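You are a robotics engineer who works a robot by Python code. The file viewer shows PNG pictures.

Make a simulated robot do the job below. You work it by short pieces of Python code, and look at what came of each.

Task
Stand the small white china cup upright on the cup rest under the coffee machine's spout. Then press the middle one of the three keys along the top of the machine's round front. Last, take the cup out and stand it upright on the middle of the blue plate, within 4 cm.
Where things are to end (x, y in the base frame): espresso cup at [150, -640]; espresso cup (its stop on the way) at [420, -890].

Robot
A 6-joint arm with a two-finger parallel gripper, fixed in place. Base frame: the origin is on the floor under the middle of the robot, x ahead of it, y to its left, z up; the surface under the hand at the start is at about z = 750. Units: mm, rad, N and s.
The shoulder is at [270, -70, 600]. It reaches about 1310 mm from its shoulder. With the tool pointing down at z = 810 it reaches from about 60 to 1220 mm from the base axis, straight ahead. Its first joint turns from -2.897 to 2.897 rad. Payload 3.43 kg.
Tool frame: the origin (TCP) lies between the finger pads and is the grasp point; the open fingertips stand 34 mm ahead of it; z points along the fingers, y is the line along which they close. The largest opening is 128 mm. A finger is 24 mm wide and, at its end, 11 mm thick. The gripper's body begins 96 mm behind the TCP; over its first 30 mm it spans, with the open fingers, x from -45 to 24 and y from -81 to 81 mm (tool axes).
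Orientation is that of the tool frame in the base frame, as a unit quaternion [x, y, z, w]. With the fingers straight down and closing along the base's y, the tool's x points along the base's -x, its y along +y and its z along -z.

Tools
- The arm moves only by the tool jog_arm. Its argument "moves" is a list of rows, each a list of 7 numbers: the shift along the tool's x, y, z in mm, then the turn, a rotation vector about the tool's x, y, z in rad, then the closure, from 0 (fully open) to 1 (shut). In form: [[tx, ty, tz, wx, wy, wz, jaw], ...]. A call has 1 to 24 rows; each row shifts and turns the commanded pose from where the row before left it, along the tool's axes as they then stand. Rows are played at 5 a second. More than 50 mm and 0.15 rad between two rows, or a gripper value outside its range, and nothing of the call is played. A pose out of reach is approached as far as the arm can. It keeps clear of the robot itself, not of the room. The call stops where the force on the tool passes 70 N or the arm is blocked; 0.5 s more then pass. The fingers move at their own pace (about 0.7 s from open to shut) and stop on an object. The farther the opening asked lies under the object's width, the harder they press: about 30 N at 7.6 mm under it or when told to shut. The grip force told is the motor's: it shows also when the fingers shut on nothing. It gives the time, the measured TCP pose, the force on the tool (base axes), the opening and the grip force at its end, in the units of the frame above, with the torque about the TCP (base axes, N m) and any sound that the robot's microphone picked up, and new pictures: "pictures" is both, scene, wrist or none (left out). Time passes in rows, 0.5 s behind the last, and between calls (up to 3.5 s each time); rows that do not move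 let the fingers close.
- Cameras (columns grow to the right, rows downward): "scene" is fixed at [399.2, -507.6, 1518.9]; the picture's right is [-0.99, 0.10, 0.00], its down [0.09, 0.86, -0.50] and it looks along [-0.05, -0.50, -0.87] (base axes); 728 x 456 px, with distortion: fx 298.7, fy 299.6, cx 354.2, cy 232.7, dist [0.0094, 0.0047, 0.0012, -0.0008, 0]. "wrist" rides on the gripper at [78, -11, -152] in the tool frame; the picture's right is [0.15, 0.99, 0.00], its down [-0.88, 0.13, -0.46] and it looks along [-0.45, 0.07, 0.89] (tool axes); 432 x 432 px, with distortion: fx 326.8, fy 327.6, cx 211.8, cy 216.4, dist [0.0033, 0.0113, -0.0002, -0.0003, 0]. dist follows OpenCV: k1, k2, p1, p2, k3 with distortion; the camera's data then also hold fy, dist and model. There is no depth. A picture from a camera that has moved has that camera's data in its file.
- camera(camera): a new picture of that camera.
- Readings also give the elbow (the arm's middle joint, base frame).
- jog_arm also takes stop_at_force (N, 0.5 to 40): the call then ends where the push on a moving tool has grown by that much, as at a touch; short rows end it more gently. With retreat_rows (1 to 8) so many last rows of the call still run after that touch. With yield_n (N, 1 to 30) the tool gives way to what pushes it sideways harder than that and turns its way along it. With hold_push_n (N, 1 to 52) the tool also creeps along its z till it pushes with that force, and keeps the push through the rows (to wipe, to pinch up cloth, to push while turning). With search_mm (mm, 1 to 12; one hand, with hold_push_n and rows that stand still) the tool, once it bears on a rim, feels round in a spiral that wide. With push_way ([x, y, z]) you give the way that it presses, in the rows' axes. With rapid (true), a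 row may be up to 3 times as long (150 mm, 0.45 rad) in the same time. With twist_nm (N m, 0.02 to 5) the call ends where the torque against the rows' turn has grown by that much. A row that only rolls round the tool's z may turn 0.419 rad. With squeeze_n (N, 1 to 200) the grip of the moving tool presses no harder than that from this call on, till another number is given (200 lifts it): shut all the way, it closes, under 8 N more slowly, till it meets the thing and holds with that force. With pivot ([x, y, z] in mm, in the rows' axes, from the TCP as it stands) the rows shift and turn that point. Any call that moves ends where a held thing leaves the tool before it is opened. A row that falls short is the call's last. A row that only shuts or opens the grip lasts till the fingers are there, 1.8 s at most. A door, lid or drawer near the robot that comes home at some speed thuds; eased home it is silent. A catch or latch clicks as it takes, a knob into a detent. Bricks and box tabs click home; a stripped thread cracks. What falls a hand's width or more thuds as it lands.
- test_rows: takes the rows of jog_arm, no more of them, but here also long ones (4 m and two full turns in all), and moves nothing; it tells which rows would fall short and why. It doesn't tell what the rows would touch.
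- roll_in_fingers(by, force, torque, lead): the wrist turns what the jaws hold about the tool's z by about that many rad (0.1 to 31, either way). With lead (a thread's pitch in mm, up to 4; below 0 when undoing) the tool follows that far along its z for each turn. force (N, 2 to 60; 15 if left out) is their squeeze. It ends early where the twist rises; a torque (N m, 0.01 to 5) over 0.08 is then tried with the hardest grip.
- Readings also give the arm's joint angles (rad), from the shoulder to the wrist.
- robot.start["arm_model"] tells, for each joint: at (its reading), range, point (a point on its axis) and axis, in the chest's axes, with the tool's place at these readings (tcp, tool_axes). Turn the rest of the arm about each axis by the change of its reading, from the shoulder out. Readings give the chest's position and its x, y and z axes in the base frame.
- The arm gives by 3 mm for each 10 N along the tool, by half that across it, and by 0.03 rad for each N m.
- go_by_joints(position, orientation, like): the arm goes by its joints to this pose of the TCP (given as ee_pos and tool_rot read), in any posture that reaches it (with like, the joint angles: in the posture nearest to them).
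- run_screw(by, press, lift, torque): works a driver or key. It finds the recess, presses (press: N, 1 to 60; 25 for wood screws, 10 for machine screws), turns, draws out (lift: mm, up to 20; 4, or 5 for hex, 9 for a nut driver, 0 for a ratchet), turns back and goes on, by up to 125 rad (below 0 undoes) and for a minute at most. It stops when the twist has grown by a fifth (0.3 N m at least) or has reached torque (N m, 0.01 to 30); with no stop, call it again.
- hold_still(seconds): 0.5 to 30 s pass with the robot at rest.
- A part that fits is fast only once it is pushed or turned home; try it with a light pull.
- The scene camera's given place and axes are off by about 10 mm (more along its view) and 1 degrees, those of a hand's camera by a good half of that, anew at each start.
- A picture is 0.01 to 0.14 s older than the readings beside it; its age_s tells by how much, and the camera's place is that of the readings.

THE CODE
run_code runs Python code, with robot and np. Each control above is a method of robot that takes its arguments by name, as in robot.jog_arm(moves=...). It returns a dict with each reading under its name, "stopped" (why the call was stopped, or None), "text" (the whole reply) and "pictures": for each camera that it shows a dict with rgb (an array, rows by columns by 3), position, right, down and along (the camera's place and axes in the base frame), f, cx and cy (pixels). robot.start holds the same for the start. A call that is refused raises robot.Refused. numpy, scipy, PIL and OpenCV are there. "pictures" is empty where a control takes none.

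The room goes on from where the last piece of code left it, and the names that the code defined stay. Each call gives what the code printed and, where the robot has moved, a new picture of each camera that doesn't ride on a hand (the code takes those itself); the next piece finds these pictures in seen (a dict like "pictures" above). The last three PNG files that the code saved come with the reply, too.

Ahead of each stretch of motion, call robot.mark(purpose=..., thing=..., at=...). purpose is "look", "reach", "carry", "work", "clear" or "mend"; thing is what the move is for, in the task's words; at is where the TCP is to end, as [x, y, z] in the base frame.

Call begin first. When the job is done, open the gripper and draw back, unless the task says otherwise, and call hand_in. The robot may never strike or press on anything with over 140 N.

Request:
begin()

```text
The code runs in /workdir/runs/start0.
time_s: 0.0
ee_pos: [136.3, -563.2, 1147.9]
tool_rot: [0.001, 1.0, 0.001, -0.001]
force: [0.5, -0.9, 0.4]
moment: [-0.02, 0.03, 0.0]
width: 127.6
grip_force: 0.0
joint angles: [1.84, 0.058, 0.0, 1.11, 0.0, 1.974, -1.84]
elbow: [249.2, -144.3, 1167.4]
chest position: [270.2, -0.6, 598.4]
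chest axes: [[1.0, 0.0, -0.001], [0.0, 1.0, 0.0019], [0.001, -0.0019, 1.0]]
at 0 s; pictures: scene
```

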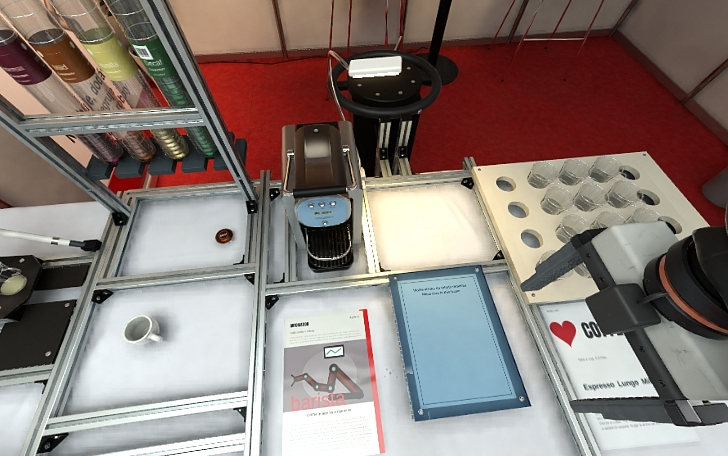

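```python
import cv2, json
from PIL import Image
print(robot.start.keys())
print(robot.start['arm_model'])
print(robot.start['text'])
s=robot.camera(camera='scene'); w=robot.camera(camera='wrist')
S=s['pictures']['scene']; W=w['pictures']['wrist']
for P in (S,W): print({k:v for k,v in P.items() if k!='rgb'})
def crop(P,x0,y0,x1,y1,sc,name):
    im=P['rgb'][y0:y1,x0:x1]
    im=cv2.resize(im,None,fx=sc,fy=sc,interpolation=cv2.INTER_CUBIC)
    Image.fromarray(im).save(name)
crop(S,0,0,728,456,2,'s.png'); crop(W,0,0,432,432,2,'w.png'); crop(S,260,110,390,290,6,'m.png')
```

```text
dict_keys(['stopped', 'text', 'time_s', 'ee_pos', 'tool_rot', 'force', 'moment', 'width', 'grip_force', 'joint angles', 'elbow', 'chest position', 'chest axes', 'pictures', 'arm_model'])
{'at': [1.83958, 0.05794, 0.0, 1.10951, 0.00017, 1.97327, -1.8394], 'range': [[-2.86234, 2.86234], [-1.46608, 2.05949], [0.0, 0.0], [0.03491, 2.56563], [-2.86234, 2.86234], [-2.00713, 2.00713], [-3.00197, 3.00197]], 'point': [[-0.4, -69.2, -163.4], [-0.6, -68.9, 1.6], [-3.4, -78.1, 173.0], [-21.8, -143.0, 570.6], [-55.3, -264.1, 673.3], [-136.5, -557.9, 803.9], [-136.4, -558.1, 733.9]], 'axis': [[0.001, -0.0019, -1.0], [0.9641, -0.2656, 0.0014], [0.0, 0.0, 0.0], [0.9641, -0.2656, 0.0014], [-0.2446, -0.886, 0.3939], [0.9641, -0.2655, 0.0016], [0.0009, -0.0028, -1.0]], 'slides': [False, False, False, False, False, False, False], 'tcp': [-136.2, -558.6, 552.9], 'tool_axes': [[-1.0, 0.0, -0.0009], [0.0, 1.0, -0.0028], [0.0009, -0.0028, -1.0]]}
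time_s: 0.0
ee_pos: [136.3, -563.2, 1147.9]
tool_rot: [0.001, 1.0, 0.001, -0.001]
force: [0.5, -0.9, 0.4]
moment: [-0.02, 0.03, 0.0]
width: 127.6
grip_force: 0.0
joint angles: [1.84, 0.058, 0.0, 1.11, 0.0, 1.974, -1.84]
elbow: [249.2, -144.3, 1167.4]
chest position: [270.2, -0.6, 598.4]
chest axes: [[1.0, 0.0, -0.001], [0.0, 1.0, 0.0019], [0.001, -0.0019, 1.0]]
{'position': array([ 399.2, -507.6, 1518.9]), 'right': array([-0.9946,  0.1036,  0.    ]), 'down': array([ 0.0897,  0.8608, -0.501 ]), 'along': array([-0.0519, -0.4983, -0.8655]), 'f': 298.7, 'cx': 354.2, 'cy': 232.7, 'fy': 299.6, 'dist': array([ 0.0094,  0.0047,  0.0012, -0.0008,  0.    ]), 'model': 'radial', 'age_s': 0.1}
{'position': array([  59. , -574.8, 1300.1]), 'right': array([-0.1457,  0.9893,  0.0035]), 'down': array([0.8811, 0.1282, 0.4552]), 'along': array([ 0.45  ,  0.0694, -0.8903]), 'f': 326.8, 'cx': 211.8, 'cy': 216.4, 'fy': 327.6, 'dist': array([ 0.0033,  0.0113, -0.0002, -0.0003,  0.    ]), 'model': 'radial', 'age_s': 0.09}
at 0 s; pictures: s.png, w.png, m.png
```

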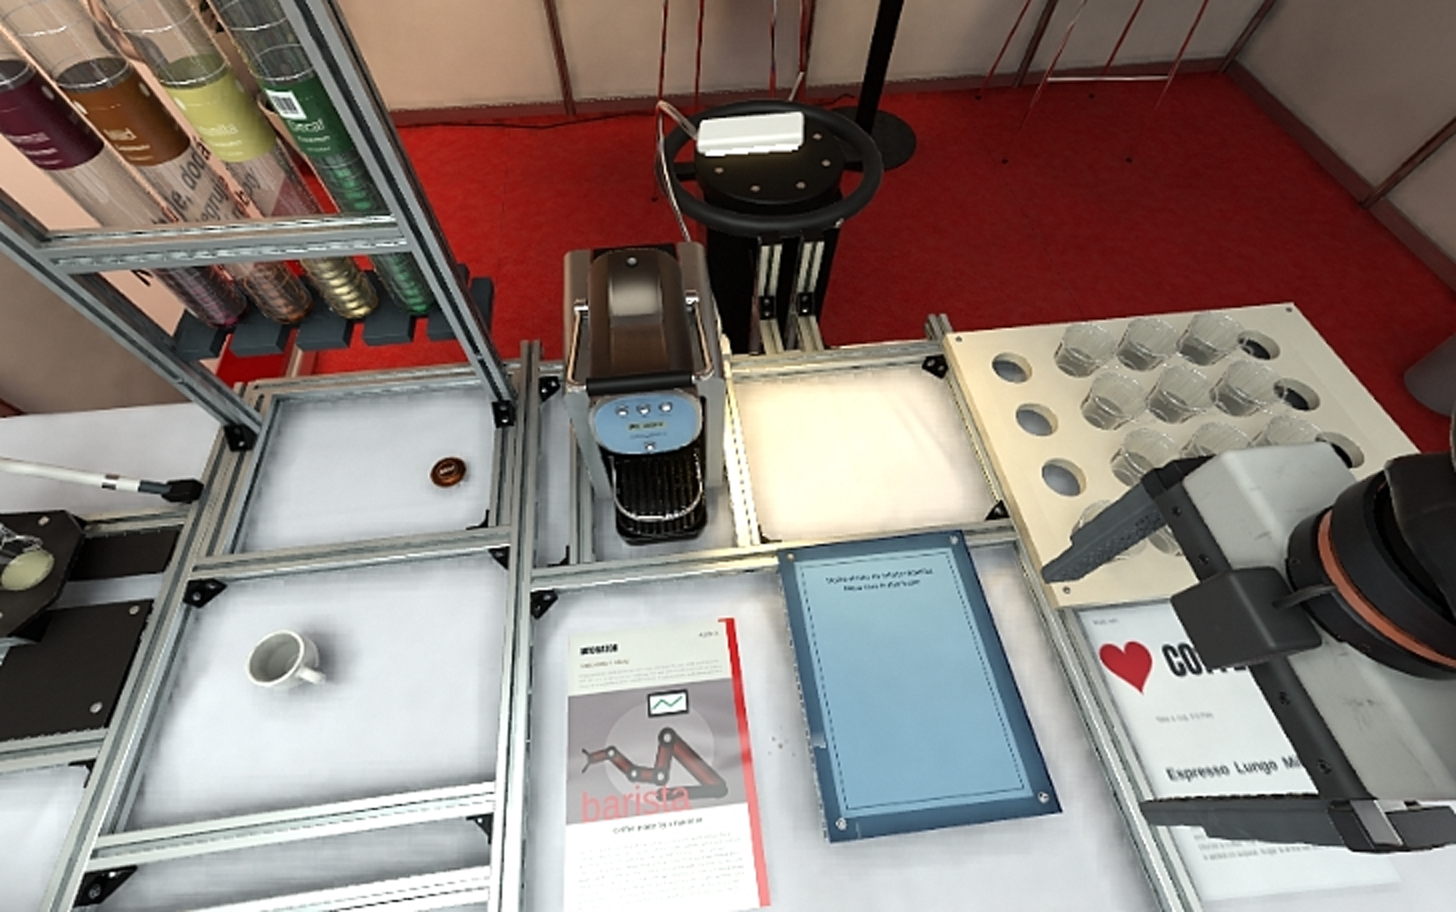

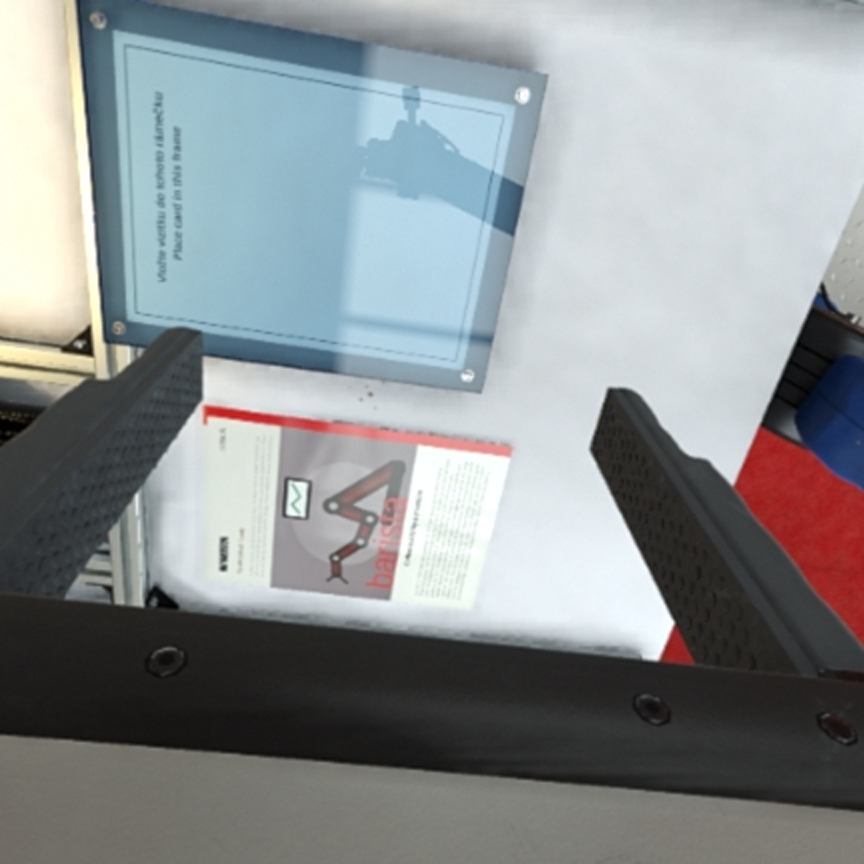

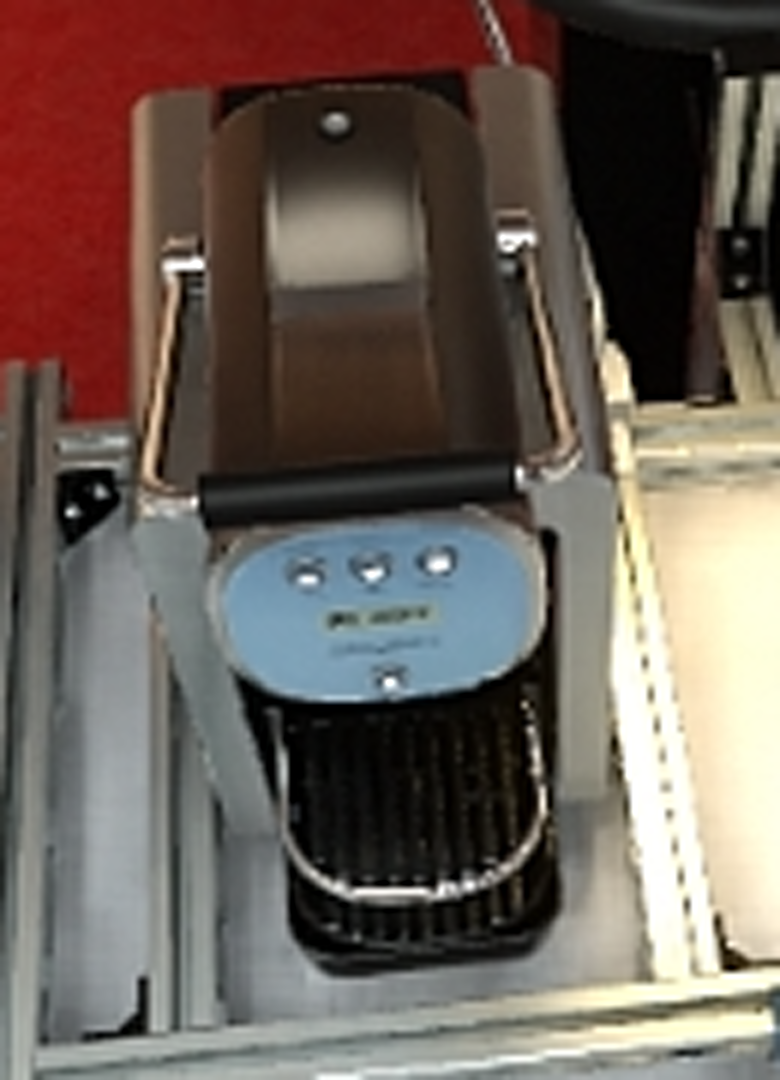

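```python
from scipy.spatial.transform import Rotation as Rot
def KD(P): return np.array([[P['f'],0,P['cx']],[0,P['fy'],P['cy']],[0,0,1.]]), np.array(P['dist'],float)
def RC(P):
    M=np.stack([P['right'],P['down'],P['along']],1); u,_,vt=np.linalg.svd(M); return u@vt
def ray(P,u,v):
    K,D=KD(P); x=cv2.undistortPoints(np.array([[[u,v]]],float),K,D)[0,0]
    d=RC(P)@np.array([x[0],x[1],1]); return np.array(P['position'],float), d/np.linalg.norm(d)
def onz(P,u,v,z):
    o,d=ray(P,u,v); return o+d*(z-o[2])/d[2]
def proj(P,X):
    K,D=KD(P); X=np.atleast_2d(X).astype(float); Xc=(X-P['position'])@RC(P)
    return cv2.projectPoints(Xc,np.zeros(3),np.zeros(3),K,D)[0][:,0]
def tri(obs):
    A=np.zeros((3,3));b=np.zeros(3);rs=[ray(*o) for o in obs]
    for o,d in rs:
        M=np.eye(3)-np.outer(d,d);A+=M;b+=M@o
    X=np.linalg.solve(A,b); return X,[np.linalg.norm(np.cross(X-o,d)) for o,d in rs]
np.set_printoptions(precision=3,suppress=True)
# plate screws
for a,b in [((790,556),(118,328)),((954,540),(98,19)),((1043,797),(523,95)),((841,824),(467,376)),((734,617),(204,407))]:
    print(tri([(S,(a[0]-.5)/2,(a[1]-.5)/2),(W,(b[0]-.5)/2,(b[1]-.5)/2)]))
for z in (750,780,810): print(z,onz(S,137.5,329,z))
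print(proj(S,[[420,-890,z] for z in (750,800,850,900)]))
print(proj(S,[[150,-640,z] for z in (750,780,800)]))
crop(S,110,300,180,360,12,'c.png')
crop(S,280,180,380,290,9,'m.png')
```

```text
(array([ 262.053, -792.296,  779.214]), [np.float64(5.294690667837513), np.float64(5.294690667837427)])
(array([  46.109, -786.544,  791.358]), [np.float64(4.261803974640385), np.float64(4.261803974640508)])
(array([  45.104, -496.42 ,  786.688]), [np.float64(8.735827346123996), np.float64(8.735827346124136)])
(array([ 262.125, -495.089,  776.25 ]), [np.float64(10.439374397181801), np.float64(10.439374397181679)])
(array([ 343.097, -732.419,  741.094]), [np.float64(7.12357296449839), np.float64(7.123572964498322)])
750 [ 917.67 -732.17  750.  ]
780 [ 897.441 -723.408  780.   ]
810 [ 877.212 -714.646  810.   ]
[[333.121 253.003]
 [331.999 244.833]
 [330.751 235.746]
 [329.353 225.576]]
[[448.344 333.201]
 [451.746 330.546]
 [454.153 328.666]]
at 0 s; pictures: c.png, m.png
```

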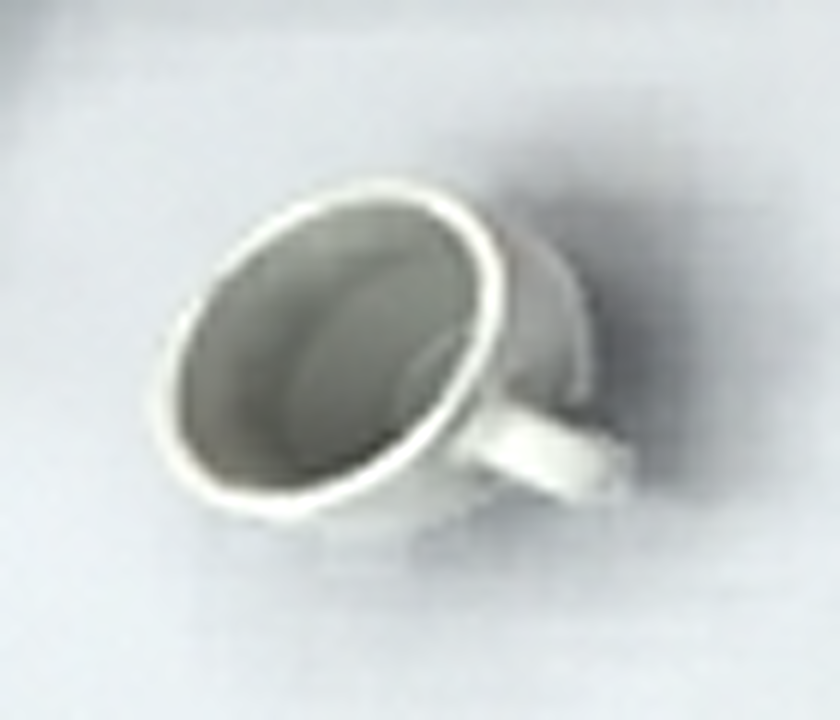

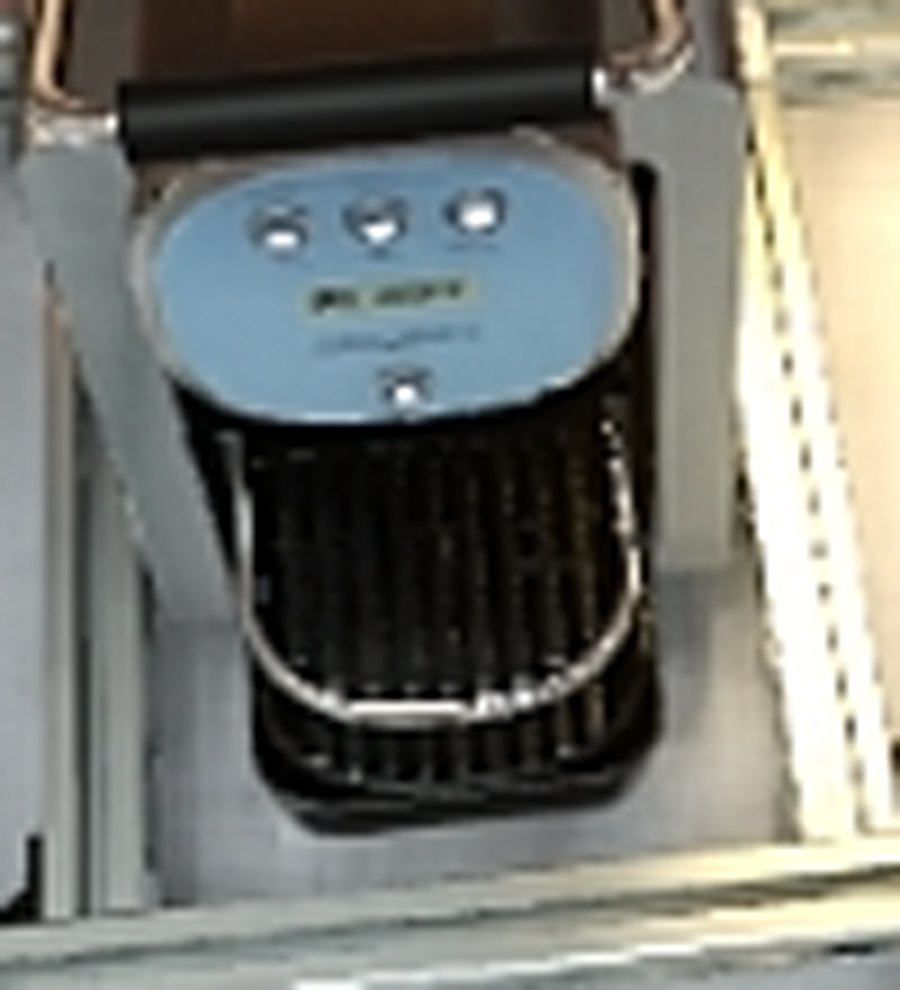

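```python
from scipy.optimize import least_squares
def c2p(x,y,x0,y0,sc): return (x0+(x+.5)/sc-.5, y0+(y+.5)/sc-.5)
rim=[(385,188),(450,210),(490,280),(478,360),(420,445),(340,492),(270,507),(200,480),(165,400),(190,315),(250,245),(320,203)]
for z in (795,805,815):
    pts=np.array([onz(S,*c2p(x,y,110,300,12),z) for x,y in rim])[:,:2]
    r=least_squares(lambda p:np.linalg.norm(pts-p[:2],axis=1)-p[2],[*pts.mean(0),30]); 
    h=[onz(S,*c2p(x,y,110,300,12),z-dz)[:2]-r.x[:2] for x,y,dz in [(475,425,8),(540,450,6),(595,478,10),(625,478,22)]]
    print(z,r.x,np.abs(r.fun).max(),[(round(np.degrees(np.arctan2(a[1],a[0]))),round(np.linalg.norm(a))) for a in h])
AM=robot.start['arm_model']; CP=np.array(robot.start['chest position']); CA=np.array(robot.start['chest axes']).T
q0=np.array(AM['at']); rng=np.array(AM['range'])
def fk(q,allp=False):
    R=np.eye(3);t=np.zeros(3);pts=[]
    for i in range(7):
        p=np.array(AM['point'][i]); a=np.array(AM['axis'][i]); pts.append(CP+CA@(R@p+t))
        if np.linalg.norm(a)<.5: continue
        Ri=Rot.from_rotvec(a/np.linalg.norm(a)*(q[i]-q0[i])).as_matrix()
        t=R@(p-Ri@p)+t; R=R@Ri
    P=CP+CA@(R@np.array(AM['tcp'])+t); Rt=CA@R@np.array(AM['tool_axes']).T
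    return (P,Rt,np.array(pts)) if allp else (P,Rt)
print(fk(q0,True))
idx=[0,1,3,4,5,6]
def ik(P,R,qs):
    def f(x):
        q=np.zeros(7);q[idx]=x;p,r=fk(q)
        return np.r_[p-P,300*Rot.from_matrix(r@R.T).as_rotvec()]
    r=least_squares(f,np.array(qs)[idx]); q=np.zeros(7);q[idx]=r.x; return q,np.abs(r.fun).max()
def ori(az,tilt,roll=0):
    a=np.radians(az);t=np.radians(tilt)
    z=np.array([np.cos(a)*np.cos(t),np.sin(a)*np.cos(t),-np.sin(t)])
    x=np.array([np.cos(a)*np.sin(t),np.sin(a)*np.sin(t),np.cos(t)])
    return np.stack([x,np.cross(z,x),z],1)@Rot.from_rotvec([0,0,np.radians(roll)]).as_matrix()
for name,P,az,t in [('cup',(880,-715,788),-35,30),('cup',(880,-715,788),-35,40),('cup',(880,-715,788),-45,35),('mach',(420,-880,880),-90,30),('mach',(420,-880,880),-90,38),('mach',(420,-880,880),-70,35),('key',(420,-850,1000),-90,20),('key',(420,-850,1000),-90,35),('plate',(150,-640,820),-90,30),('plate',(150,-640,820),-90,38),('plate',(150,-640,820),-120,35)]:
    for seed in ([1.3,.2,0,1.8,1.,.4,2.],[1.3,.2,0,1.8,-1.,.4,-2.]):
        print(name,az,t,*ik(np.array(P),ori(az,t),seed))
```

```text
795 [ 888.734 -720.842   29.773] 0.7512559333994382 [(148, 31), (151, 47), (150, 58), (152, 56)]
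805 [ 881.972 -717.896   29.361] 0.740878036867926 [(148, 31), (151, 47), (150, 57), (152, 55)]
815 [ 875.209 -714.95    28.95 ] 0.7305001403343034 [(148, 30), (151, 46), (150, 56), (152, 54)]
(array([ 134.553, -560.251, 1150.375]), array([[-1.   , -0.   , -0.   ],
       [ 0.   ,  1.   , -0.001],
       [ 0.   , -0.001, -1.   ]]), array([[ 269.637,  -69.49 ,  434.869],
       [ 269.602,  -69.503,  599.87 ],
       [ 266.973,  -79.029,  771.255],
       [ 248.971, -144.684, 1168.75 ],
       [ 215.573, -265.979, 1271.254],
       [ 134.504, -560.027, 1401.376],
       [ 134.534, -560.094, 1331.376]]))
cup -35 30 [0.878 0.343 0.    1.764 1.556 0.231 1.45 ] 3.410605131648481e-13
cup -35 30 [ 0.878  0.343  0.     1.764 -1.585 -0.231 -1.692] 2.2737367544323206e-13
cup -35 40 [0.869 0.357 0.    1.662 0.648 0.329 2.352] 9.549694368615746e-12
cup -35 40 [ 0.869  0.357  0.     1.662 -2.493 -0.329 -0.79 ] 4.547473508864641e-13
cup -45 35 [0.822 0.339 0.    1.728 0.255 0.119 2.868] 5.684341886080801e-13
cup -45 35 [ 0.822  0.339  0.     1.728  0.255  0.119 -3.416] 6.821210263296962e-13
mach -90 30 [ 1.323  0.178  0.     1.795  2.123 -0.252  1.13 ] 3.410605131648481e-13
mach -90 30 [ 1.322  0.178  0.     1.795 -1.019  0.253 -2.011] 2.2737367544323206e-13
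mach -90 38 [ 1.33   0.196  0.     1.71  -0.518  0.389  3.777] 3.410605131648481e-13
mach -90 38 [ 1.33   0.196  0.     1.71  -0.518  0.389 -2.506] 2.8421709430404007e-13
mach -70 35 [1.442 0.187 0.    1.744 0.612 0.317 2.426] 1.7053025658242404e-13
mach -70 35 [ 1.442  0.187  0.     1.744  0.612  0.317 -3.858] 1.5161374661550024e-13
key -90 20 [ 1.302  0.066  0.     1.766  1.941 -0.271  1.282] 9.094947017729282e-13
key -90 20 [ 1.301  0.066  0.     1.766 -1.201  0.272 -1.859] 5.684341886080801e-13
key -90 35 [ 1.315  0.106  0.     1.598 -0.421  0.532  3.659] 3.410605131648481e-13
key -90 35 [ 1.315  0.106  0.     1.598 -0.421  0.532 -2.624] 2.2737367544323206e-12
plate -90 30 [ 1.898 -0.186  0.     2.327  1.647  0.283  1.323] 4.547473508864641e-13
plate -90 30 [ 1.897 -0.186  0.     2.327 -1.494 -0.282 -1.819] 2.2737367544323206e-13
plate -90 38 [ 1.881 -0.178  0.     2.253  0.941  0.303  2.028] 2.2737367544323206e-13
plate -90 38 [ 1.881 -0.178  0.     2.254 -2.201 -0.303 -1.114] 2.2737367544323206e-13
plate -120 35 [ 1.614 -0.166  0.     2.267  1.896 -0.411  1.509] 2.2737367544323206e-13
plate -120 35 [ 1.614 -0.166  0.     2.267 -1.246  0.411 -1.632] 5.684341886080801e-13
at 0 s; pictures: none, as the robot has not moved
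```

```python
from scipy.spatial.transform import Slerp
from scipy.interpolate import CubicSpline, PchipInterpolator
def od(az,t): return ori(az,t,180)   # hand camera below
def pose(r): return np.array(r['ee_pos'],float), Rot.from_quat(r['tool_rot']).as_matrix()
CMD=pose(robot.start)
def rows_from(poses,jaws,start):
    rows=[];p,R=start
    for (p2,R2),j in zip(poses,jaws):
        rows.append([*map(float,R.T@(p2-p)),*map(float,Rot.from_matrix(R.T@R2).as_rotvec()),float(j)]);p,R=p2,R2
    return rows
def plan(wps,start,v=42,w=0.125,blend=0.0,ease=(True,True)):
    # polyline of poses, rounded corners, eased ends
    P=[start[0]]+[np.array(a,float) for a,_ in wps]; Rs=[start[1]]+[b for _,b in wps]
    rv=[Rot.from_matrix(R@Rs[0].T).as_rotvec() for R in Rs]
    X=np.array([np.r_[p,r] for p,r in zip(P,rv)])
    cost=lambda d:np.maximum(np.linalg.norm(d[:,:3],axis=1)/v,np.linalg.norm(d[:,3:],axis=1)/w)
    s=np.r_[0,np.cumsum(cost(np.diff(X,axis=0))+1e-9)]
    t=np.linspace(0,s[-1],1001); Y=np.stack([np.interp(t,s,X[:,k]) for k in range(6)],1)
    if blend>0:
        k=min(499,int(blend/s[-1]*1000)); Z=np.r_[2*Y[0]-Y[k:0:-1],Y,2*Y[-1]-Y[-2:-k-2:-1]]
        Y=np.stack([np.convolve(Z[:,c],np.ones(2*k+1)/(2*k+1),'valid') for c in range(6)],1)
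    s2=np.r_[0,np.cumsum(cost(np.diff(Y,axis=0))+1e-12)]; L=s2[-1]
    n=1
    while True:
        wt=np.ones(n)
        for i,e in enumerate((.35,.7)):
            if i<n:
                if ease[0]: wt[i]=min(wt[i],e)
                if ease[1]: wt[n-1-i]=min(wt[n-1-i],e)
        if wt.sum()>=L: break
        n+=1
    ss=np.cumsum(wt)/wt.sum()*L
    O=np.stack([np.interp(ss,s2,Y[:,k]) for k in range(6)],1)
    return [(o[:3],Rot.from_rotvec(o[3:]).as_matrix()@Rs[0]) for o in O]
def show_q(poses,q):
    for p,R in poses:
        q,e=ik(p,R,q); pts=fk(q,True)[2]; print(p.round(),q[idx],'wrist',pts[5].round(),'elb',pts[3].round())
    return q
def run(poses,jaw,**kw):
    global CMD,LAST
    jaws=[jaw]*len(poses) if np.isscalar(jaw) else jaw
    r=robot.jog_arm(moves=rows_from(poses,jaws,CMD),**kw); LAST=r
    print(r['text'])
    m=pose(r)
    if r['stopped']: CMD=m
    else:
        CMD=poses[-1]; print('meas-cmd',m[0]-CMD[0],Rot.from_matrix(m[1]@CMD[1].T).as_rotvec())
    return r
p1=plan([((310,-600,1060),od(-48,40))],CMD)
q=show_q(p1,robot.start['joint angles'])
p2=plan([((790,-650,880),od(-38,35))],p1[-1])
q=show_q(p2,q)
print(robot.test_rows(moves=rows_from(p1,[0]*len(p1),CMD))['text'])
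def wcam(P,R):
    d=dict(W); R0=pose(robot.start)[1]; p0=pose(robot.start)[0]
    d['position']=P+R@R0.T@(W['position']-p0)
    for k in('right','down','along'): d[k]=R@R0.T@W[k]
    return d
print(2*proj(wcam(*p1[-1]),[[420,-860,1000],[420,-890,930],[420,-890,830],[420,-850,750],[882,-718,805]]))
for uv in [(100,845),(495,790),(520,600),(510,800),(190,570),(120,760)]: print(uv,onz(S,uv[0]/2,uv[1]/2,780))
```

```text
[ 142. -564. 1145.] [ 1.837  0.055  1.126  0.031  1.957 -1.796] wrist [ 136. -562. 1396.] elb [ 250. -143. 1169.]
[ 154. -567. 1139.] [ 1.842  0.041  1.159  0.095  1.924 -1.725] wrist [ 134. -557. 1389.] elb [ 251. -135. 1170.]
[ 172. -571. 1130.] [ 1.85   0.017  1.212  0.184  1.869 -1.631] wrist [ 132. -549. 1377.] elb [ 255. -122. 1171.]
[ 189. -574. 1121.] [ 1.856 -0.009  1.272  0.267  1.803 -1.545] wrist [ 131. -540. 1363.] elb [ 258. -108. 1173.]
[ 206. -578. 1113.] [ 1.86  -0.038  1.337  0.346  1.728 -1.467] wrist [ 132. -530. 1348.] elb [ 263.  -92. 1174.]
[ 223. -582. 1104.] [ 1.862 -0.069  1.406  0.421  1.646 -1.397] wrist [ 135. -519. 1331.] elb [ 268.  -75. 1174.]
[ 240. -585. 1095.] [ 1.859 -0.101  1.478  0.492  1.557 -1.333] wrist [ 140. -507. 1312.] elb [ 273.  -57. 1174.]
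[ 258. -589. 1087.] [ 1.853 -0.134  1.553  0.561  1.461 -1.275] wrist [ 146. -495. 1291.] elb [ 279.  -39. 1173.]
[ 275. -593. 1078.] [ 1.841 -0.167  1.629  0.628  1.359 -1.223] wrist [ 155. -483. 1269.] elb [ 283.  -20. 1172.]
[ 292. -596. 1069.] [ 1.822 -0.2    1.706  0.695  1.25  -1.175] wrist [ 167. -470. 1246.] elb [ 287.   -2. 1170.]
[ 304. -599. 1063.] [ 1.805 -0.223  1.759  0.742  1.169 -1.145] wrist [ 176. -461. 1230.] elb [ 289.   11. 1168.]
[ 310. -600. 1060.] [ 1.795 -0.234  1.786  0.766  1.128 -1.131] wrist [ 181. -457. 1221.] elb [ 289.   17. 1167.]
[ 323. -601. 1055.] [ 1.765 -0.236  1.798  0.763  1.102 -1.119] wrist [ 193. -459. 1216.] elb [ 287.   19. 1167.]
[ 348. -604. 1046.] [ 1.704 -0.239  1.822  0.755  1.049 -1.095] wrist [ 217. -462. 1206.] elb [ 282.   22. 1167.]
[ 385. -608. 1032.] [ 1.618 -0.238  1.852  0.744  0.974 -1.061] wrist [ 251. -467. 1190.] elb [ 274.   21. 1167.]
[ 422. -612. 1018.] [ 1.533 -0.23   1.876  0.733  0.899 -1.026] wrist [ 285. -472. 1175.] elb [ 266.   17. 1167.]
[ 458. -615. 1004.] [ 1.45  -0.217  1.896  0.721  0.825 -0.992] wrist [ 319. -477. 1160.] elb [ 260.    9. 1169.]
[ 495. -619.  991.] [ 1.371 -0.198  1.91   0.71   0.753 -0.959] wrist [ 353. -482. 1145.] elb [ 256.   -3. 1170.]
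[ 532. -623.  977.] [ 1.297 -0.173  1.92   0.701  0.684 -0.928] wrist [ 387. -487. 1130.] elb [ 255.  -17. 1171.]
[ 568. -627.  963.] [ 1.226 -0.143  1.924  0.692  0.619 -0.9  ] wrist [ 421. -492. 1115.] elb [ 257.  -34. 1173.]
[ 605. -631.  949.] [ 1.161 -0.11   1.923  0.686  0.557 -0.875] wrist [ 455. -497. 1100.] elb [ 263.  -53. 1174.]
[ 642. -635.  936.] [ 1.101 -0.072  1.917  0.682  0.499 -0.854] wrist [ 489. -502. 1085.] elb [ 271.  -73. 1174.]
[ 678. -638.  922.] [ 1.045 -0.03   1.905  0.681  0.446 -0.836] wrist [ 524. -507. 1070.] elb [ 284.  -93. 1173.]
[ 715. -642.  908.] [ 0.994  0.014  1.889  0.681  0.397 -0.822] wrist [ 558. -513. 1055.] elb [ 299. -114. 1172.]
[ 752. -646.  894.] [ 0.947  0.061  1.867  0.684  0.352 -0.811] wrist [ 592. -518. 1040.] elb [ 316. -134. 1168.]
[ 777. -649.  885.] [ 0.917  0.095  1.849  0.686  0.324 -0.805] wrist [ 616. -522. 1029.] elb [ 330. -148. 1165.]
[ 790. -650.  880.] [ 0.903  0.113  1.839  0.688  0.311 -0.803] wrist [ 628. -523. 1024.] elb [ 337. -155. 1164.]
every row is in reach
[[258.673 414.412]
 [251.699 325.078]
 [274.23  202.011]
 [322.791  89.25 ]
 [723.786 340.613]]
(100, 845) [1022.643 -551.861  780.   ]
(495, 790) [ 626.416 -554.597  780.   ]
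(520, 600) [ 611.533 -763.181  780.   ]
(510, 800) [ 609.686 -543.365  780.   ]
(190, 570) [1032.911 -848.808  780.   ]
(120, 760) [1034.242 -630.83   780.   ]
at 0 s; pictures: scene
```

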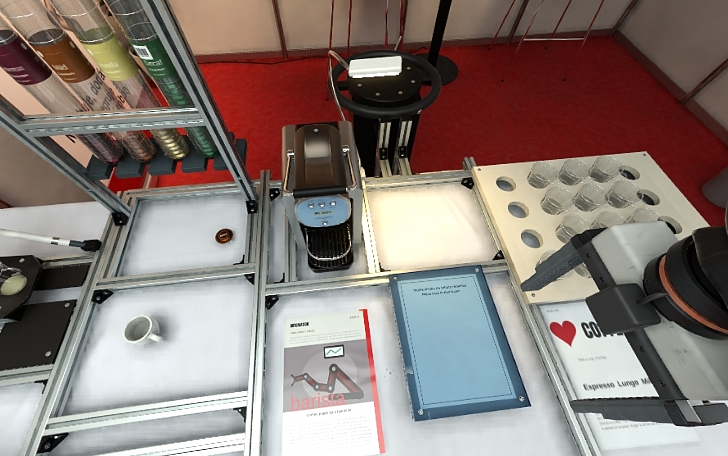

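```python
robot.mark(purpose='reach',thing='small white china cup',at=[872,-710,792])
p1=plan([((330,-590,975),od(-48,38))],CMD)
r=run(p1,0.0,pictures='both')
W1=robot.camera(camera='wrist')['pictures']['wrist']; S1=r['pictures']['scene']; T1=pose(r)
def cropr(P,x0,y0,x1,y1,sc,name):
    # view turned by 180 degrees; coordinates are those of the turned picture
    im=P['rgb'][::-1,::-1][y0:y1,x0:x1]
    Image.fromarray(cv2.resize(np.ascontiguousarray(im),None,fx=sc,fy=sc,interpolation=cv2.INTER_CUBIC)).save(name)
def r2p(x,y,x0,y0,sc):
    u,v=c2p(x,y,x0,y0,sc); return 431-u,431-v
cropr(W1,0,0,432,432,2,'w.png')
```

```text
time_s: 3.6
ee_pos: [327.9, -588.6, 977.8]
tool_rot: [0.363, 0.821, -0.179, 0.401]
force: [0.0, 0.3, 0.7]
moment: [0.0, -0.05, 0.01]
width: 127.6
grip_force: 0.1
joint angles: [1.77, -0.274, 0.0, 1.995, 0.871, 0.983, -1.279]
elbow: [291.8, 43.0, 1161.0]
joints allow a turn about the tool's z of: [4.189, -1.745]
chest position: [270.9, -0.9, 599.3]
chest axes: [[1.0, 0.0, -0.0011], [0.0, 1.0, 0.001], [0.0011, -0.001, 1.0]]
meas-cmd [-2.1  1.4  2.8] [-0.004  0.     0.004]
at 4 s; pictures: scene, w.png
```

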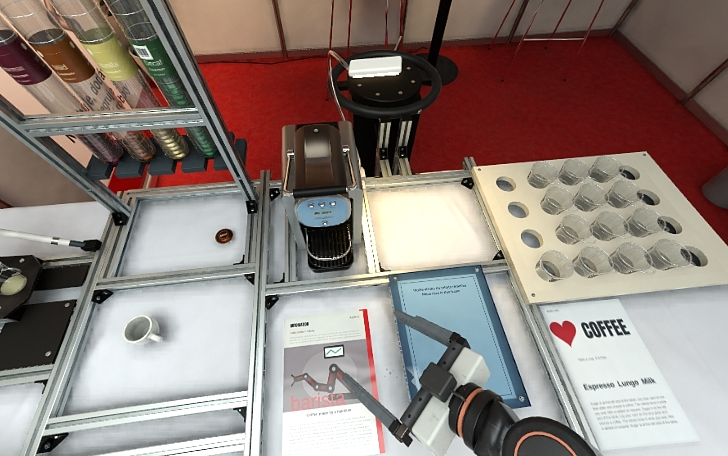

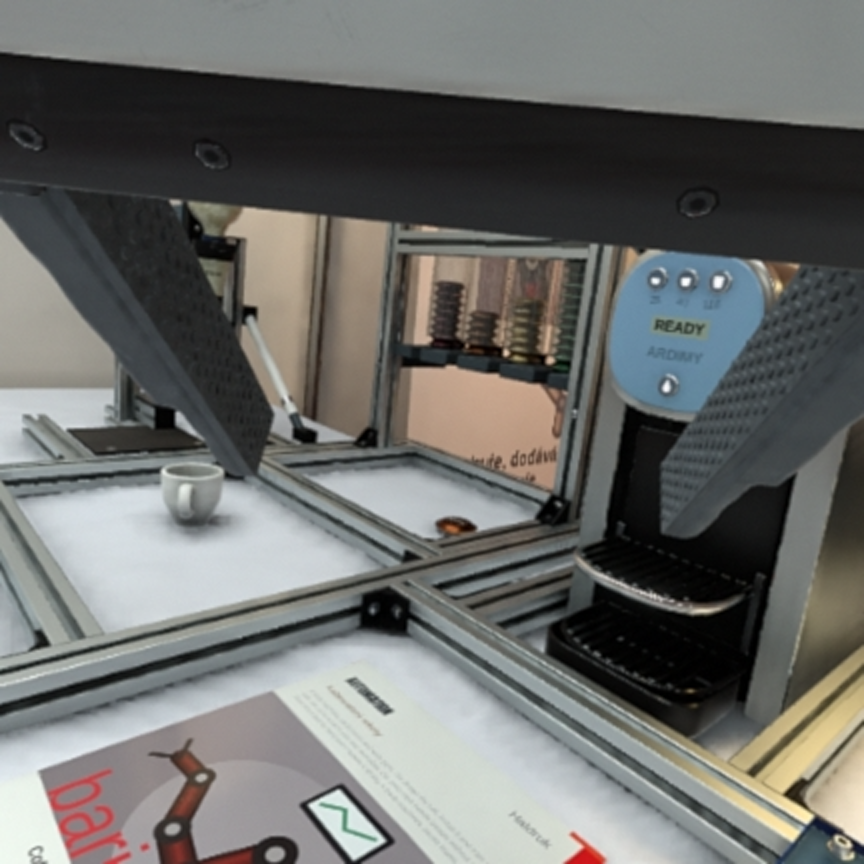

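```python
cropr(W1,260,115,432,380,4,'m.png'); cropr(W1,70,220,125,275,14,'c.png'); crop(S1,310,280,600,456,4,'s.png')
```

```text
at 4 s; pictures: m.png, c.png, s.png
```

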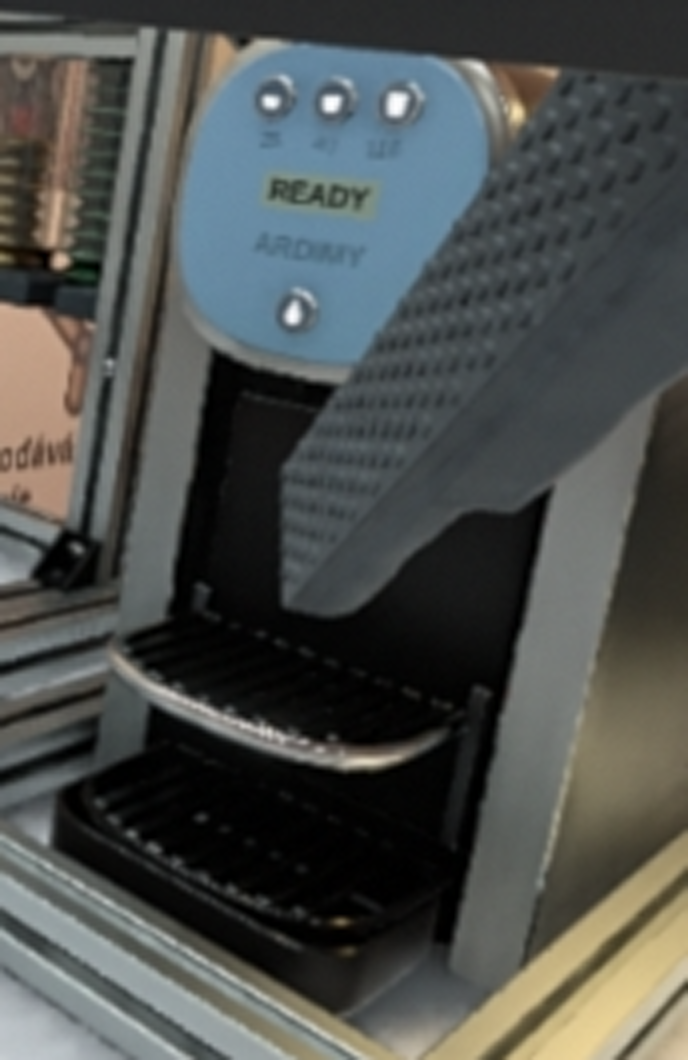

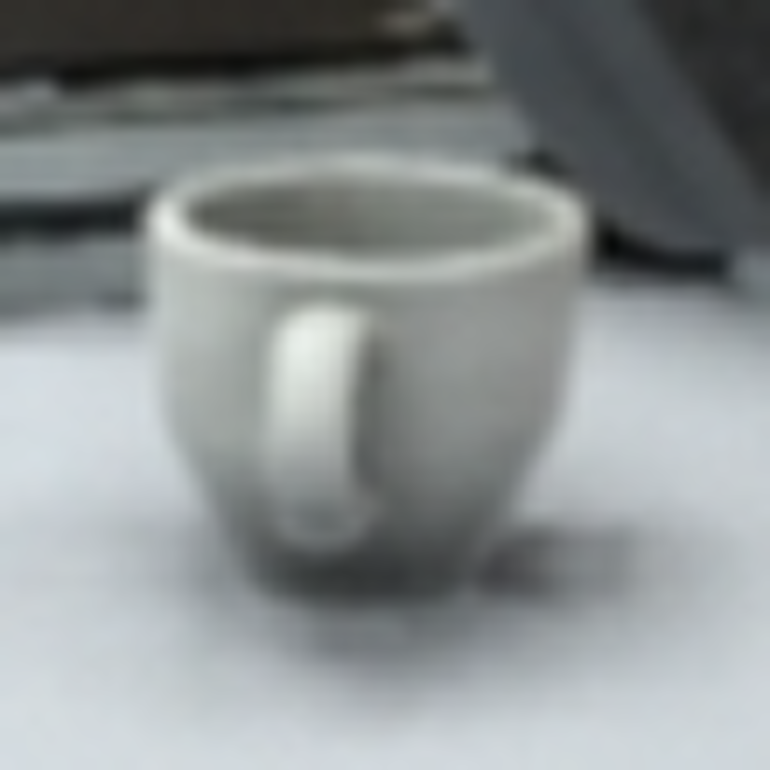

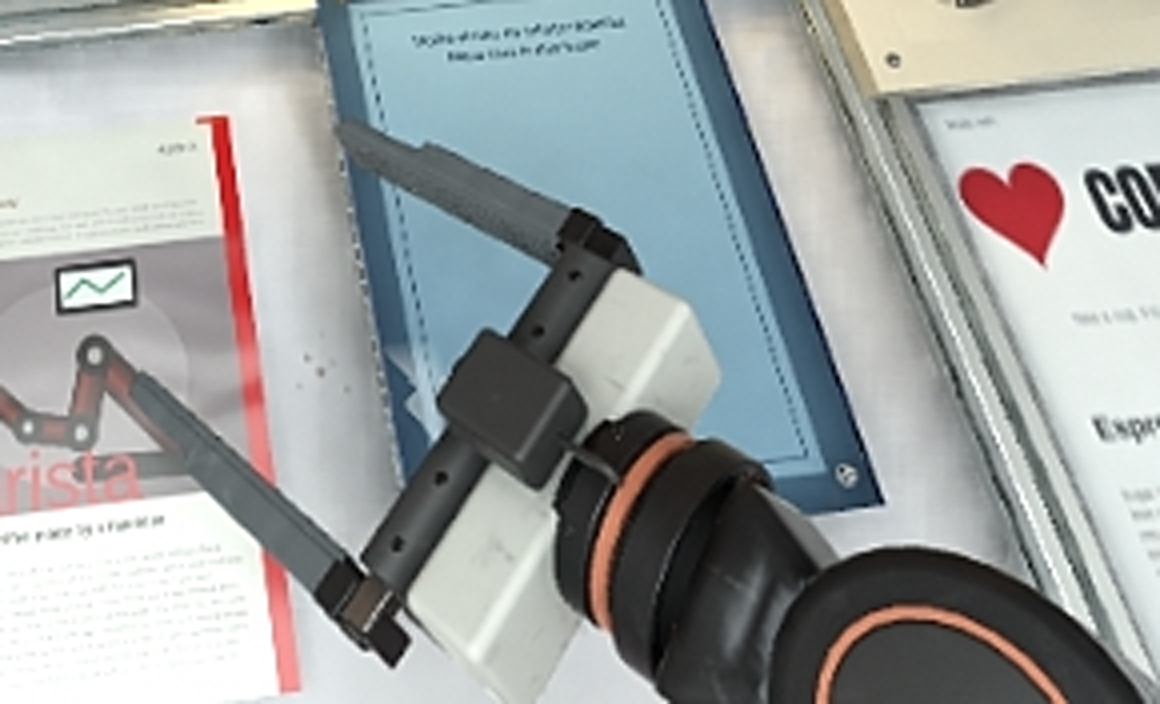

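```python
T0=pose(robot.start)
s2=lambda x,y:c2p(x,y,0,0,2); sm=lambda x,y:c2p(x,y,280,180,9); w2=lambda x,y:r2p(x,y,0,0,2); wm=lambda x,y:r2p(x,y,260,115,4)
VIEWS={'S':(S,None),'W0':(W,T0),'W1':(W1,T1)}
OBS={
'kL':{'S':sm(280,227),'W1':wm(274,98)},'kM':{'S':sm(376,220),'W1':wm(335,99)},'kR':{'S':sm(476,211),'W1':wm(400,102)},'kB':{'S':sm(405,387),'W1':wm(296,310)},
'disp':{'S':sm(390,295),'W1':wm(320,196)},
'cup':{'S':c2p(328,347,110,300,12),'W1':r2p(368,215,70,220,14)},
'caps':{'S':s2(448,471),'W1':w2(455,525)},
'mon':{'S':s2(668,703),'W0':s2(296,498),'W1':w2(347,828)},
'j1':{'S':s2(610,752),'W0':s2(335,559),'W1':w2(202,778)},
'j2':{'S':c2p(27,427,310,280,4),'W0':s2(360,542),'W1':w2(174,830)},
'j4':{'S':c2p(94,355,310,280,4),'W0':s2(332,505)},
'g1':{'S':s2(568,696),'W0':s2(271,587),'W1':w2(273,692)},
'g2':{'S':s2(566,825),'W0':s2(391,600),'W1':w2(38,771)},
'red':{'S':c2p(228,116,310,280,4),'W0':s2(204,406)},
'p1':{'S':s2(790,556),'W0':s2(118,328),'W1':w2(843,851)},'p2':{'S':s2(954,540),'W0':s2(98,19)},'p3':{'S':s2(1043,797),'W0':s2(523,95)},'p4':{'S':s2(841,824),'W0':s2(467,376)},
}
# points fixed in the tool: (view picture, tool pose, tool point, pixel)
TOOLOBS=[('S',T1,(0,-68,34),c2p(340,125,310,280,4)),]
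def corr(P,T,x):
    d=dict(P); R=RC(P)
    if T is None: dp=x[0:3]; dR=Rot.from_rotvec(x[3:6]).as_matrix()
    else: dp=T[1]@x[6:9]; dR=Rot.from_rotvec(T[1]@x[9:12]).as_matrix()
    R=dR@R; d['position']=P['position']+dp; d['right'],d['down'],d['along']=R.T
    return d
def BA(verbose=True):
    names=list(OBS); X0=np.array([tri([(VIEWS[v][0],*uv) for v,uv in OBS[n].items()])[0] for n in names])
    def f(x):
        C={v:corr(*VIEWS[v],x) for v in VIEWS}; X=x[12:].reshape(-1,3); res=[]
        for n,p in zip(names,X):
            for v,uv in OBS[n].items(): res+=list((proj(C[v],p)[0]-uv)/0.6)
        for v,T,pt,uv in TOOLOBS: res+=list((proj(C[v],T[0]+T[1]@np.array(pt))[0]-uv)/2.0)
        res+=list(x[0:3]/9)+list(x[3:6]/.015)+list(x[6:9]/4.5)+list(x[9:12]/.008)
        zs=np.array([X[names.index(n)][2] for n in('mon','j1','j2','j4','g1','g2','red')]); res+=list((zs-zs.mean())/.5)
        return np.array(res)
    r=least_squares(f,np.r_[np.zeros(12),X0.ravel()],x_scale='jac',loss='soft_l1')
    PT=dict(zip(names,r.x[12:].reshape(-1,3))); C={v:corr(*VIEWS[v],r.x) for v in VIEWS}
    if verbose:
        print(r.x[:12])
        for n in names: print(n,PT[n].round(1),{v:round(float(np.linalg.norm(proj(C[v],PT[n])[0]-uv)),1) for v,uv in OBS[n].items()})
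    return r.x[:12],PT,C
XC,PT,C=BA()
for pt in [(x,y,34) for y in (-64,64) for x in (-12,0,12)]:
    print(pt,2*(431-proj(C['W1'],T1[0]+T1[1]@np.array(pt))[0])+.5, 2*(431-proj(W1,T1[0]+T1[1]@np.array(pt))[0])+.5)
cropr(W,90,170,160,260,9,'a.png');cropr(W,315,200,385,290,9,'b.png')
```

```text
[ -6.747  -5.205 -12.825  -0.005   0.005  -0.011   4.624   6.129 -11.84
  -0.01    0.002  -0.003]
kL [ 434.8 -852.5 1042.9] {'S': 0.2, 'W1': 0.1}
kM [ 413.9 -852.  1043.6] {'S': 0.2, 'W1': 0.1}
kR [ 393.  -851.7 1043.7] {'S': 0.1, 'W1': 0.0}
kB [ 413.7 -851.8  977.4] {'S': 0.1, 'W1': 0.1}
disp [ 413.6 -853.1 1013.7] {'S': 0.1, 'W1': 0.1}
cup [ 856.2 -726.   811.4] {'S': 0.1, 'W1': 0.1}
caps [ 711.8 -979.5  761.1] {'S': 0.3, 'W1': 0.3}
mon [ 423.  -633.8  756.5] {'S': 0.4, 'W0': 0.6, 'W1': 0.5}
j1 [ 493.  -589.9  756.7] {'S': 0.1, 'W0': 0.2, 'W1': 0.1}
j2 [ 468.1 -566.3  756.7] {'S': 0.3, 'W0': 0.1, 'W1': 0.2}
j4 [ 427.5 -598.2  756.6] {'S': 0.4, 'W0': 0.4}
g1 [ 540.2 -655.4  756.7] {'S': 0.1, 'W0': 0.3, 'W1': 0.2}
g2 [ 542.1 -525.5  756.8] {'S': 0.2, 'W0': 0.7, 'W1': 0.6}
red [ 333.9 -725.2  756.7] {'S': 0.3, 'W0': 0.2}
p1 [ 255.1 -783.9  793.4] {'S': 0.4, 'W0': 0.1, 'W1': 0.1}
p2 [  40.3 -782.5  794.4] {'S': 0.1, 'W0': 0.1}
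p3 [  41.  -492.9  792.5] {'S': 0.3, 'W0': 0.2}
p4 [ 255.9 -493.5  792.8] {'S': 0.2, 'W0': 0.3}
(-12, -64, 34) [669.532 477.296] [652.974 474.279]
(0, -64, 34) [669.895 512.134] [653.046 511.05 ]
(12, -64, 34) [670.289 548.841] [653.134 549.924]
(-12, 64, 34) [286.4   427.367] [248.485 420.897]
(0, 64, 34) [277.243 459.305] [237.835 454.646]
(12, 64, 34) [267.616 492.871] [226.598 490.234]
at 4 s; pictures: a.png, b.png
```

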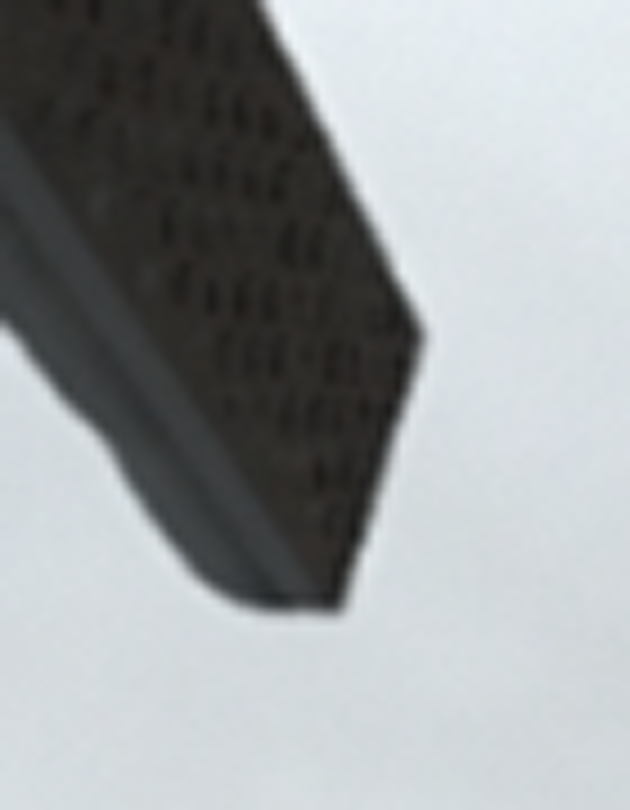

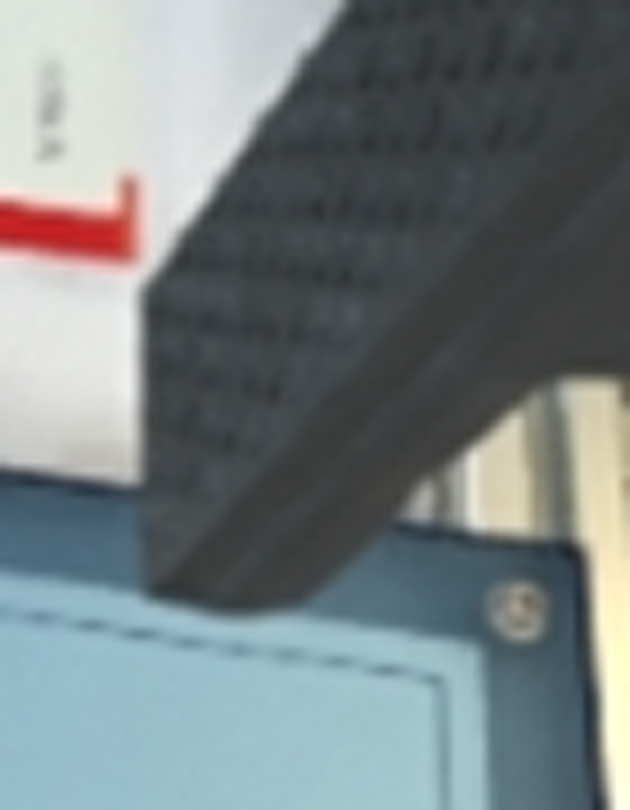

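```python
TOOLOBS=[('S',T1,(0,-68,34),c2p(340,125,310,280,4))]+3*[('W0',T0,(-10.7,63.8,34),r2p(425,335,90,170,9)),('W0',T0,(10.7,63.8,34),r2p(343,608,90,170,9)),('W0',T0,(-10.7,-63.8,34),r2p(143,290,315,200,9)),('W0',T0,(10.7,-63.8,34),r2p(146,596,315,200,9))]
XC,PT,C=BA()
for v,T,pt,uv in TOOLOBS[:5]: print(proj(C[v],T[0]+T[1]@np.array(pt))[0]-uv)
restS=[(232,445),(243,560),(250,635),(290,685),(350,710),(460,712),(540,690),(600,645),(635,580),(625,500),(610,425)]
restW=[(112,655),(150,685),(220,722),(290,752),(350,763),(400,752),(440,732),(465,712),(205,612),(160,625)]
for z in (830,840,850,860):
    print(z); print(np.array([onz(C['S'],*sm(*a),z)[:2] for a in restS]).round().T); print(np.array([onz(C['W1'],*wm(*a),z)[:2] for a in restW]).round().T)
def ony(P,u,v,y):
    o,d=ray(P,u,v); return o+d*(y-o[1])/d[1]
print('front low',ony(C['W1'],*wm(300,380),-855))
print('pillar',onz(C['W1'],*wm(452,975),754),onz(C['W1'],*wm(505,992),754),onz(C['S'],*sm(663,570),754),onz(C['S'],*sm(728,566),754),onz(C['S'],*sm(165,625),754),onz(C['S'],*sm(235,620),754))
```

```text
[ -7.645  -7.461 -19.833  -0.01    0.004  -0.015   6.627   3.92   -5.567
  -0.006  -0.001  -0.001]
kL [ 432.7 -856.  1039. ] {'S': 0.2, 'W1': 0.1}
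kM [ 412.  -855.4 1039.7] {'S': 0.2, 'W1': 0.1}
kR [ 391.1 -855.  1039.9] {'S': 0.1, 'W1': 0.0}
kB [ 411.8 -855.5  973.8] {'S': 0.2, 'W1': 0.1}
disp [ 411.6 -856.7 1010. ] {'S': 0.1, 'W1': 0.1}
cup [ 852.6 -732.4  808.9] {'S': 0.3, 'W1': 0.3}
caps [ 708.2 -984.7  759.3] {'S': 0.3, 'W1': 0.2}
mon [ 421.8 -639.   753.6] {'S': 0.4, 'W0': 0.7, 'W1': 0.5}
j1 [ 491.6 -595.6  753.8] {'S': 0.1, 'W0': 0.3, 'W1': 0.1}
j2 [ 466.8 -572.   753.9] {'S': 0.2, 'W0': 0.2, 'W1': 0.2}
j4 [ 426.2 -603.7  753.8] {'S': 0.4, 'W0': 0.4}
g1 [ 538.5 -661.   753.9] {'S': 0.1, 'W0': 0.5, 'W1': 0.2}
g2 [ 540.5 -531.8  754. ] {'S': 0.2, 'W0': 0.9, 'W1': 0.6}
red [ 332.7 -730.   753.9] {'S': 0.3, 'W0': 0.2}
p1 [ 254.5 -788.5  789.7] {'S': 0.6, 'W0': 0.1, 'W1': 0.2}
p2 [  39.8 -786.3  790.8] {'S': 0.2, 'W0': 0.1}
p3 [  40.9 -497.6  786.5] {'S': 0.2, 'W0': 0.2}
p4 [ 255.6 -498.7  787.5] {'S': 0.2, 'W0': 0.2}
[2.094 3.639]
[ 0.051 -0.628]
[-0.239  0.519]
[ 0.133 -1.191]
[0.277 0.972]
830
[[ 468.  467.  466.  455.  439.  409.  387.  369.  357.  357.  358.]
 [-935. -896. -872. -855. -846. -842. -846. -858. -877. -903. -929.]]
[[ 472.  447.  415.  389.  374.  369.  369.  372.  483.  483.]
 [-876. -865. -860. -862. -873. -898. -930. -959. -958. -924.]]
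840
[[ 467.  465.  464.  454.  438.  409.  387.  369.  357.  357.  359.]
 [-929. -891. -867. -850. -841. -837. -841. -852. -871. -897. -923.]]
[[ 457.  433.  403.  379.  365.  360.  360.  362.  467.  467.]
 [-853. -842. -838. -839. -850. -874. -904. -931. -931. -898.]]
850
[[ 466.  464.  463.  453.  438.  409.  387.  369.  358.  358.  359.]
 [-922. -885. -861. -845. -836. -832. -836. -847. -866. -892. -916.]]
[[ 442.  420.  392.  369.  355.  351.  350.  353.  452.  452.]
 [-830. -820. -816. -817. -827. -850. -878. -903. -903. -873.]]
860
[[ 465.  463.  462.  452.  437.  408.  387.  370.  358.  358.  360.]
 [-916. -879. -856. -840. -831. -827. -831. -842. -861. -886. -910.]]
[[ 427.  406.  380.  358.  346.  341.  341.  344.  436.  436.]
 [-807. -798. -794. -795. -805. -826. -852. -876. -876. -847.]]
front low [ 406.058 -855.     952.245]
pillar [ 343.676 -916.215  754.   ] [ 328.671 -922.98   754.   ] [ 343.703 -920.465  754.   ] [ 323.128 -919.497  754.   ] [ 500.108 -919.267  754.   ] [ 478.412 -918.467  754.   ]
at 4 s; pictures: none, as the robot has not moved
```

```python
Rg=od(-35,34); G=np.array([853,-732,794.])
robot.mark(purpose='reach',thing='small white china cup',at=list(G-12*Rg[:,2]))
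p2=plan([(G-105*Rg[:,2],Rg)],CMD)
r=run(p2,np.linspace(0,0.2,len(p2)),pictures='scene')
W2=robot.camera(camera='wrist'); print(W2['text']); T2=pose(W2) if 'ee_pos' in W2 else pose(r); W2=W2['pictures']['wrist']; S2=r['pictures']['scene']
cropr(W2,0,0,432,432,2,'w.png'); crop(S2,90,280,330,456,5,'s.png')
```

```text
time_s: 7.1
ee_pos: [780.2, -679.9, 856.3]
tool_rot: [0.265, 0.843, -0.14, 0.447]
force: [-0.3, -0.3, 0.6]
moment: [0.03, -0.01, 0.02]
width: 102.3
grip_force: 0.0
joint angles: [0.967, 0.154, 0.0, 1.841, 0.995, 0.356, -1.169]
elbow: [345.0, -177.4, 1158.9]
joints allow a turn about the tool's z of: [4.189, -1.745]
chest position: [271.3, -1.7, 598.0]
chest axes: [[1.0, 0.0001, -0.0014], [-0.0001, 1.0, 0.002], [0.0014, -0.002, 1.0]]
meas-cmd [-1.494  2.171  3.585] [0.002 0.002 0.002]
taken
at 7 s; pictures: scene, w.png, s.png
```

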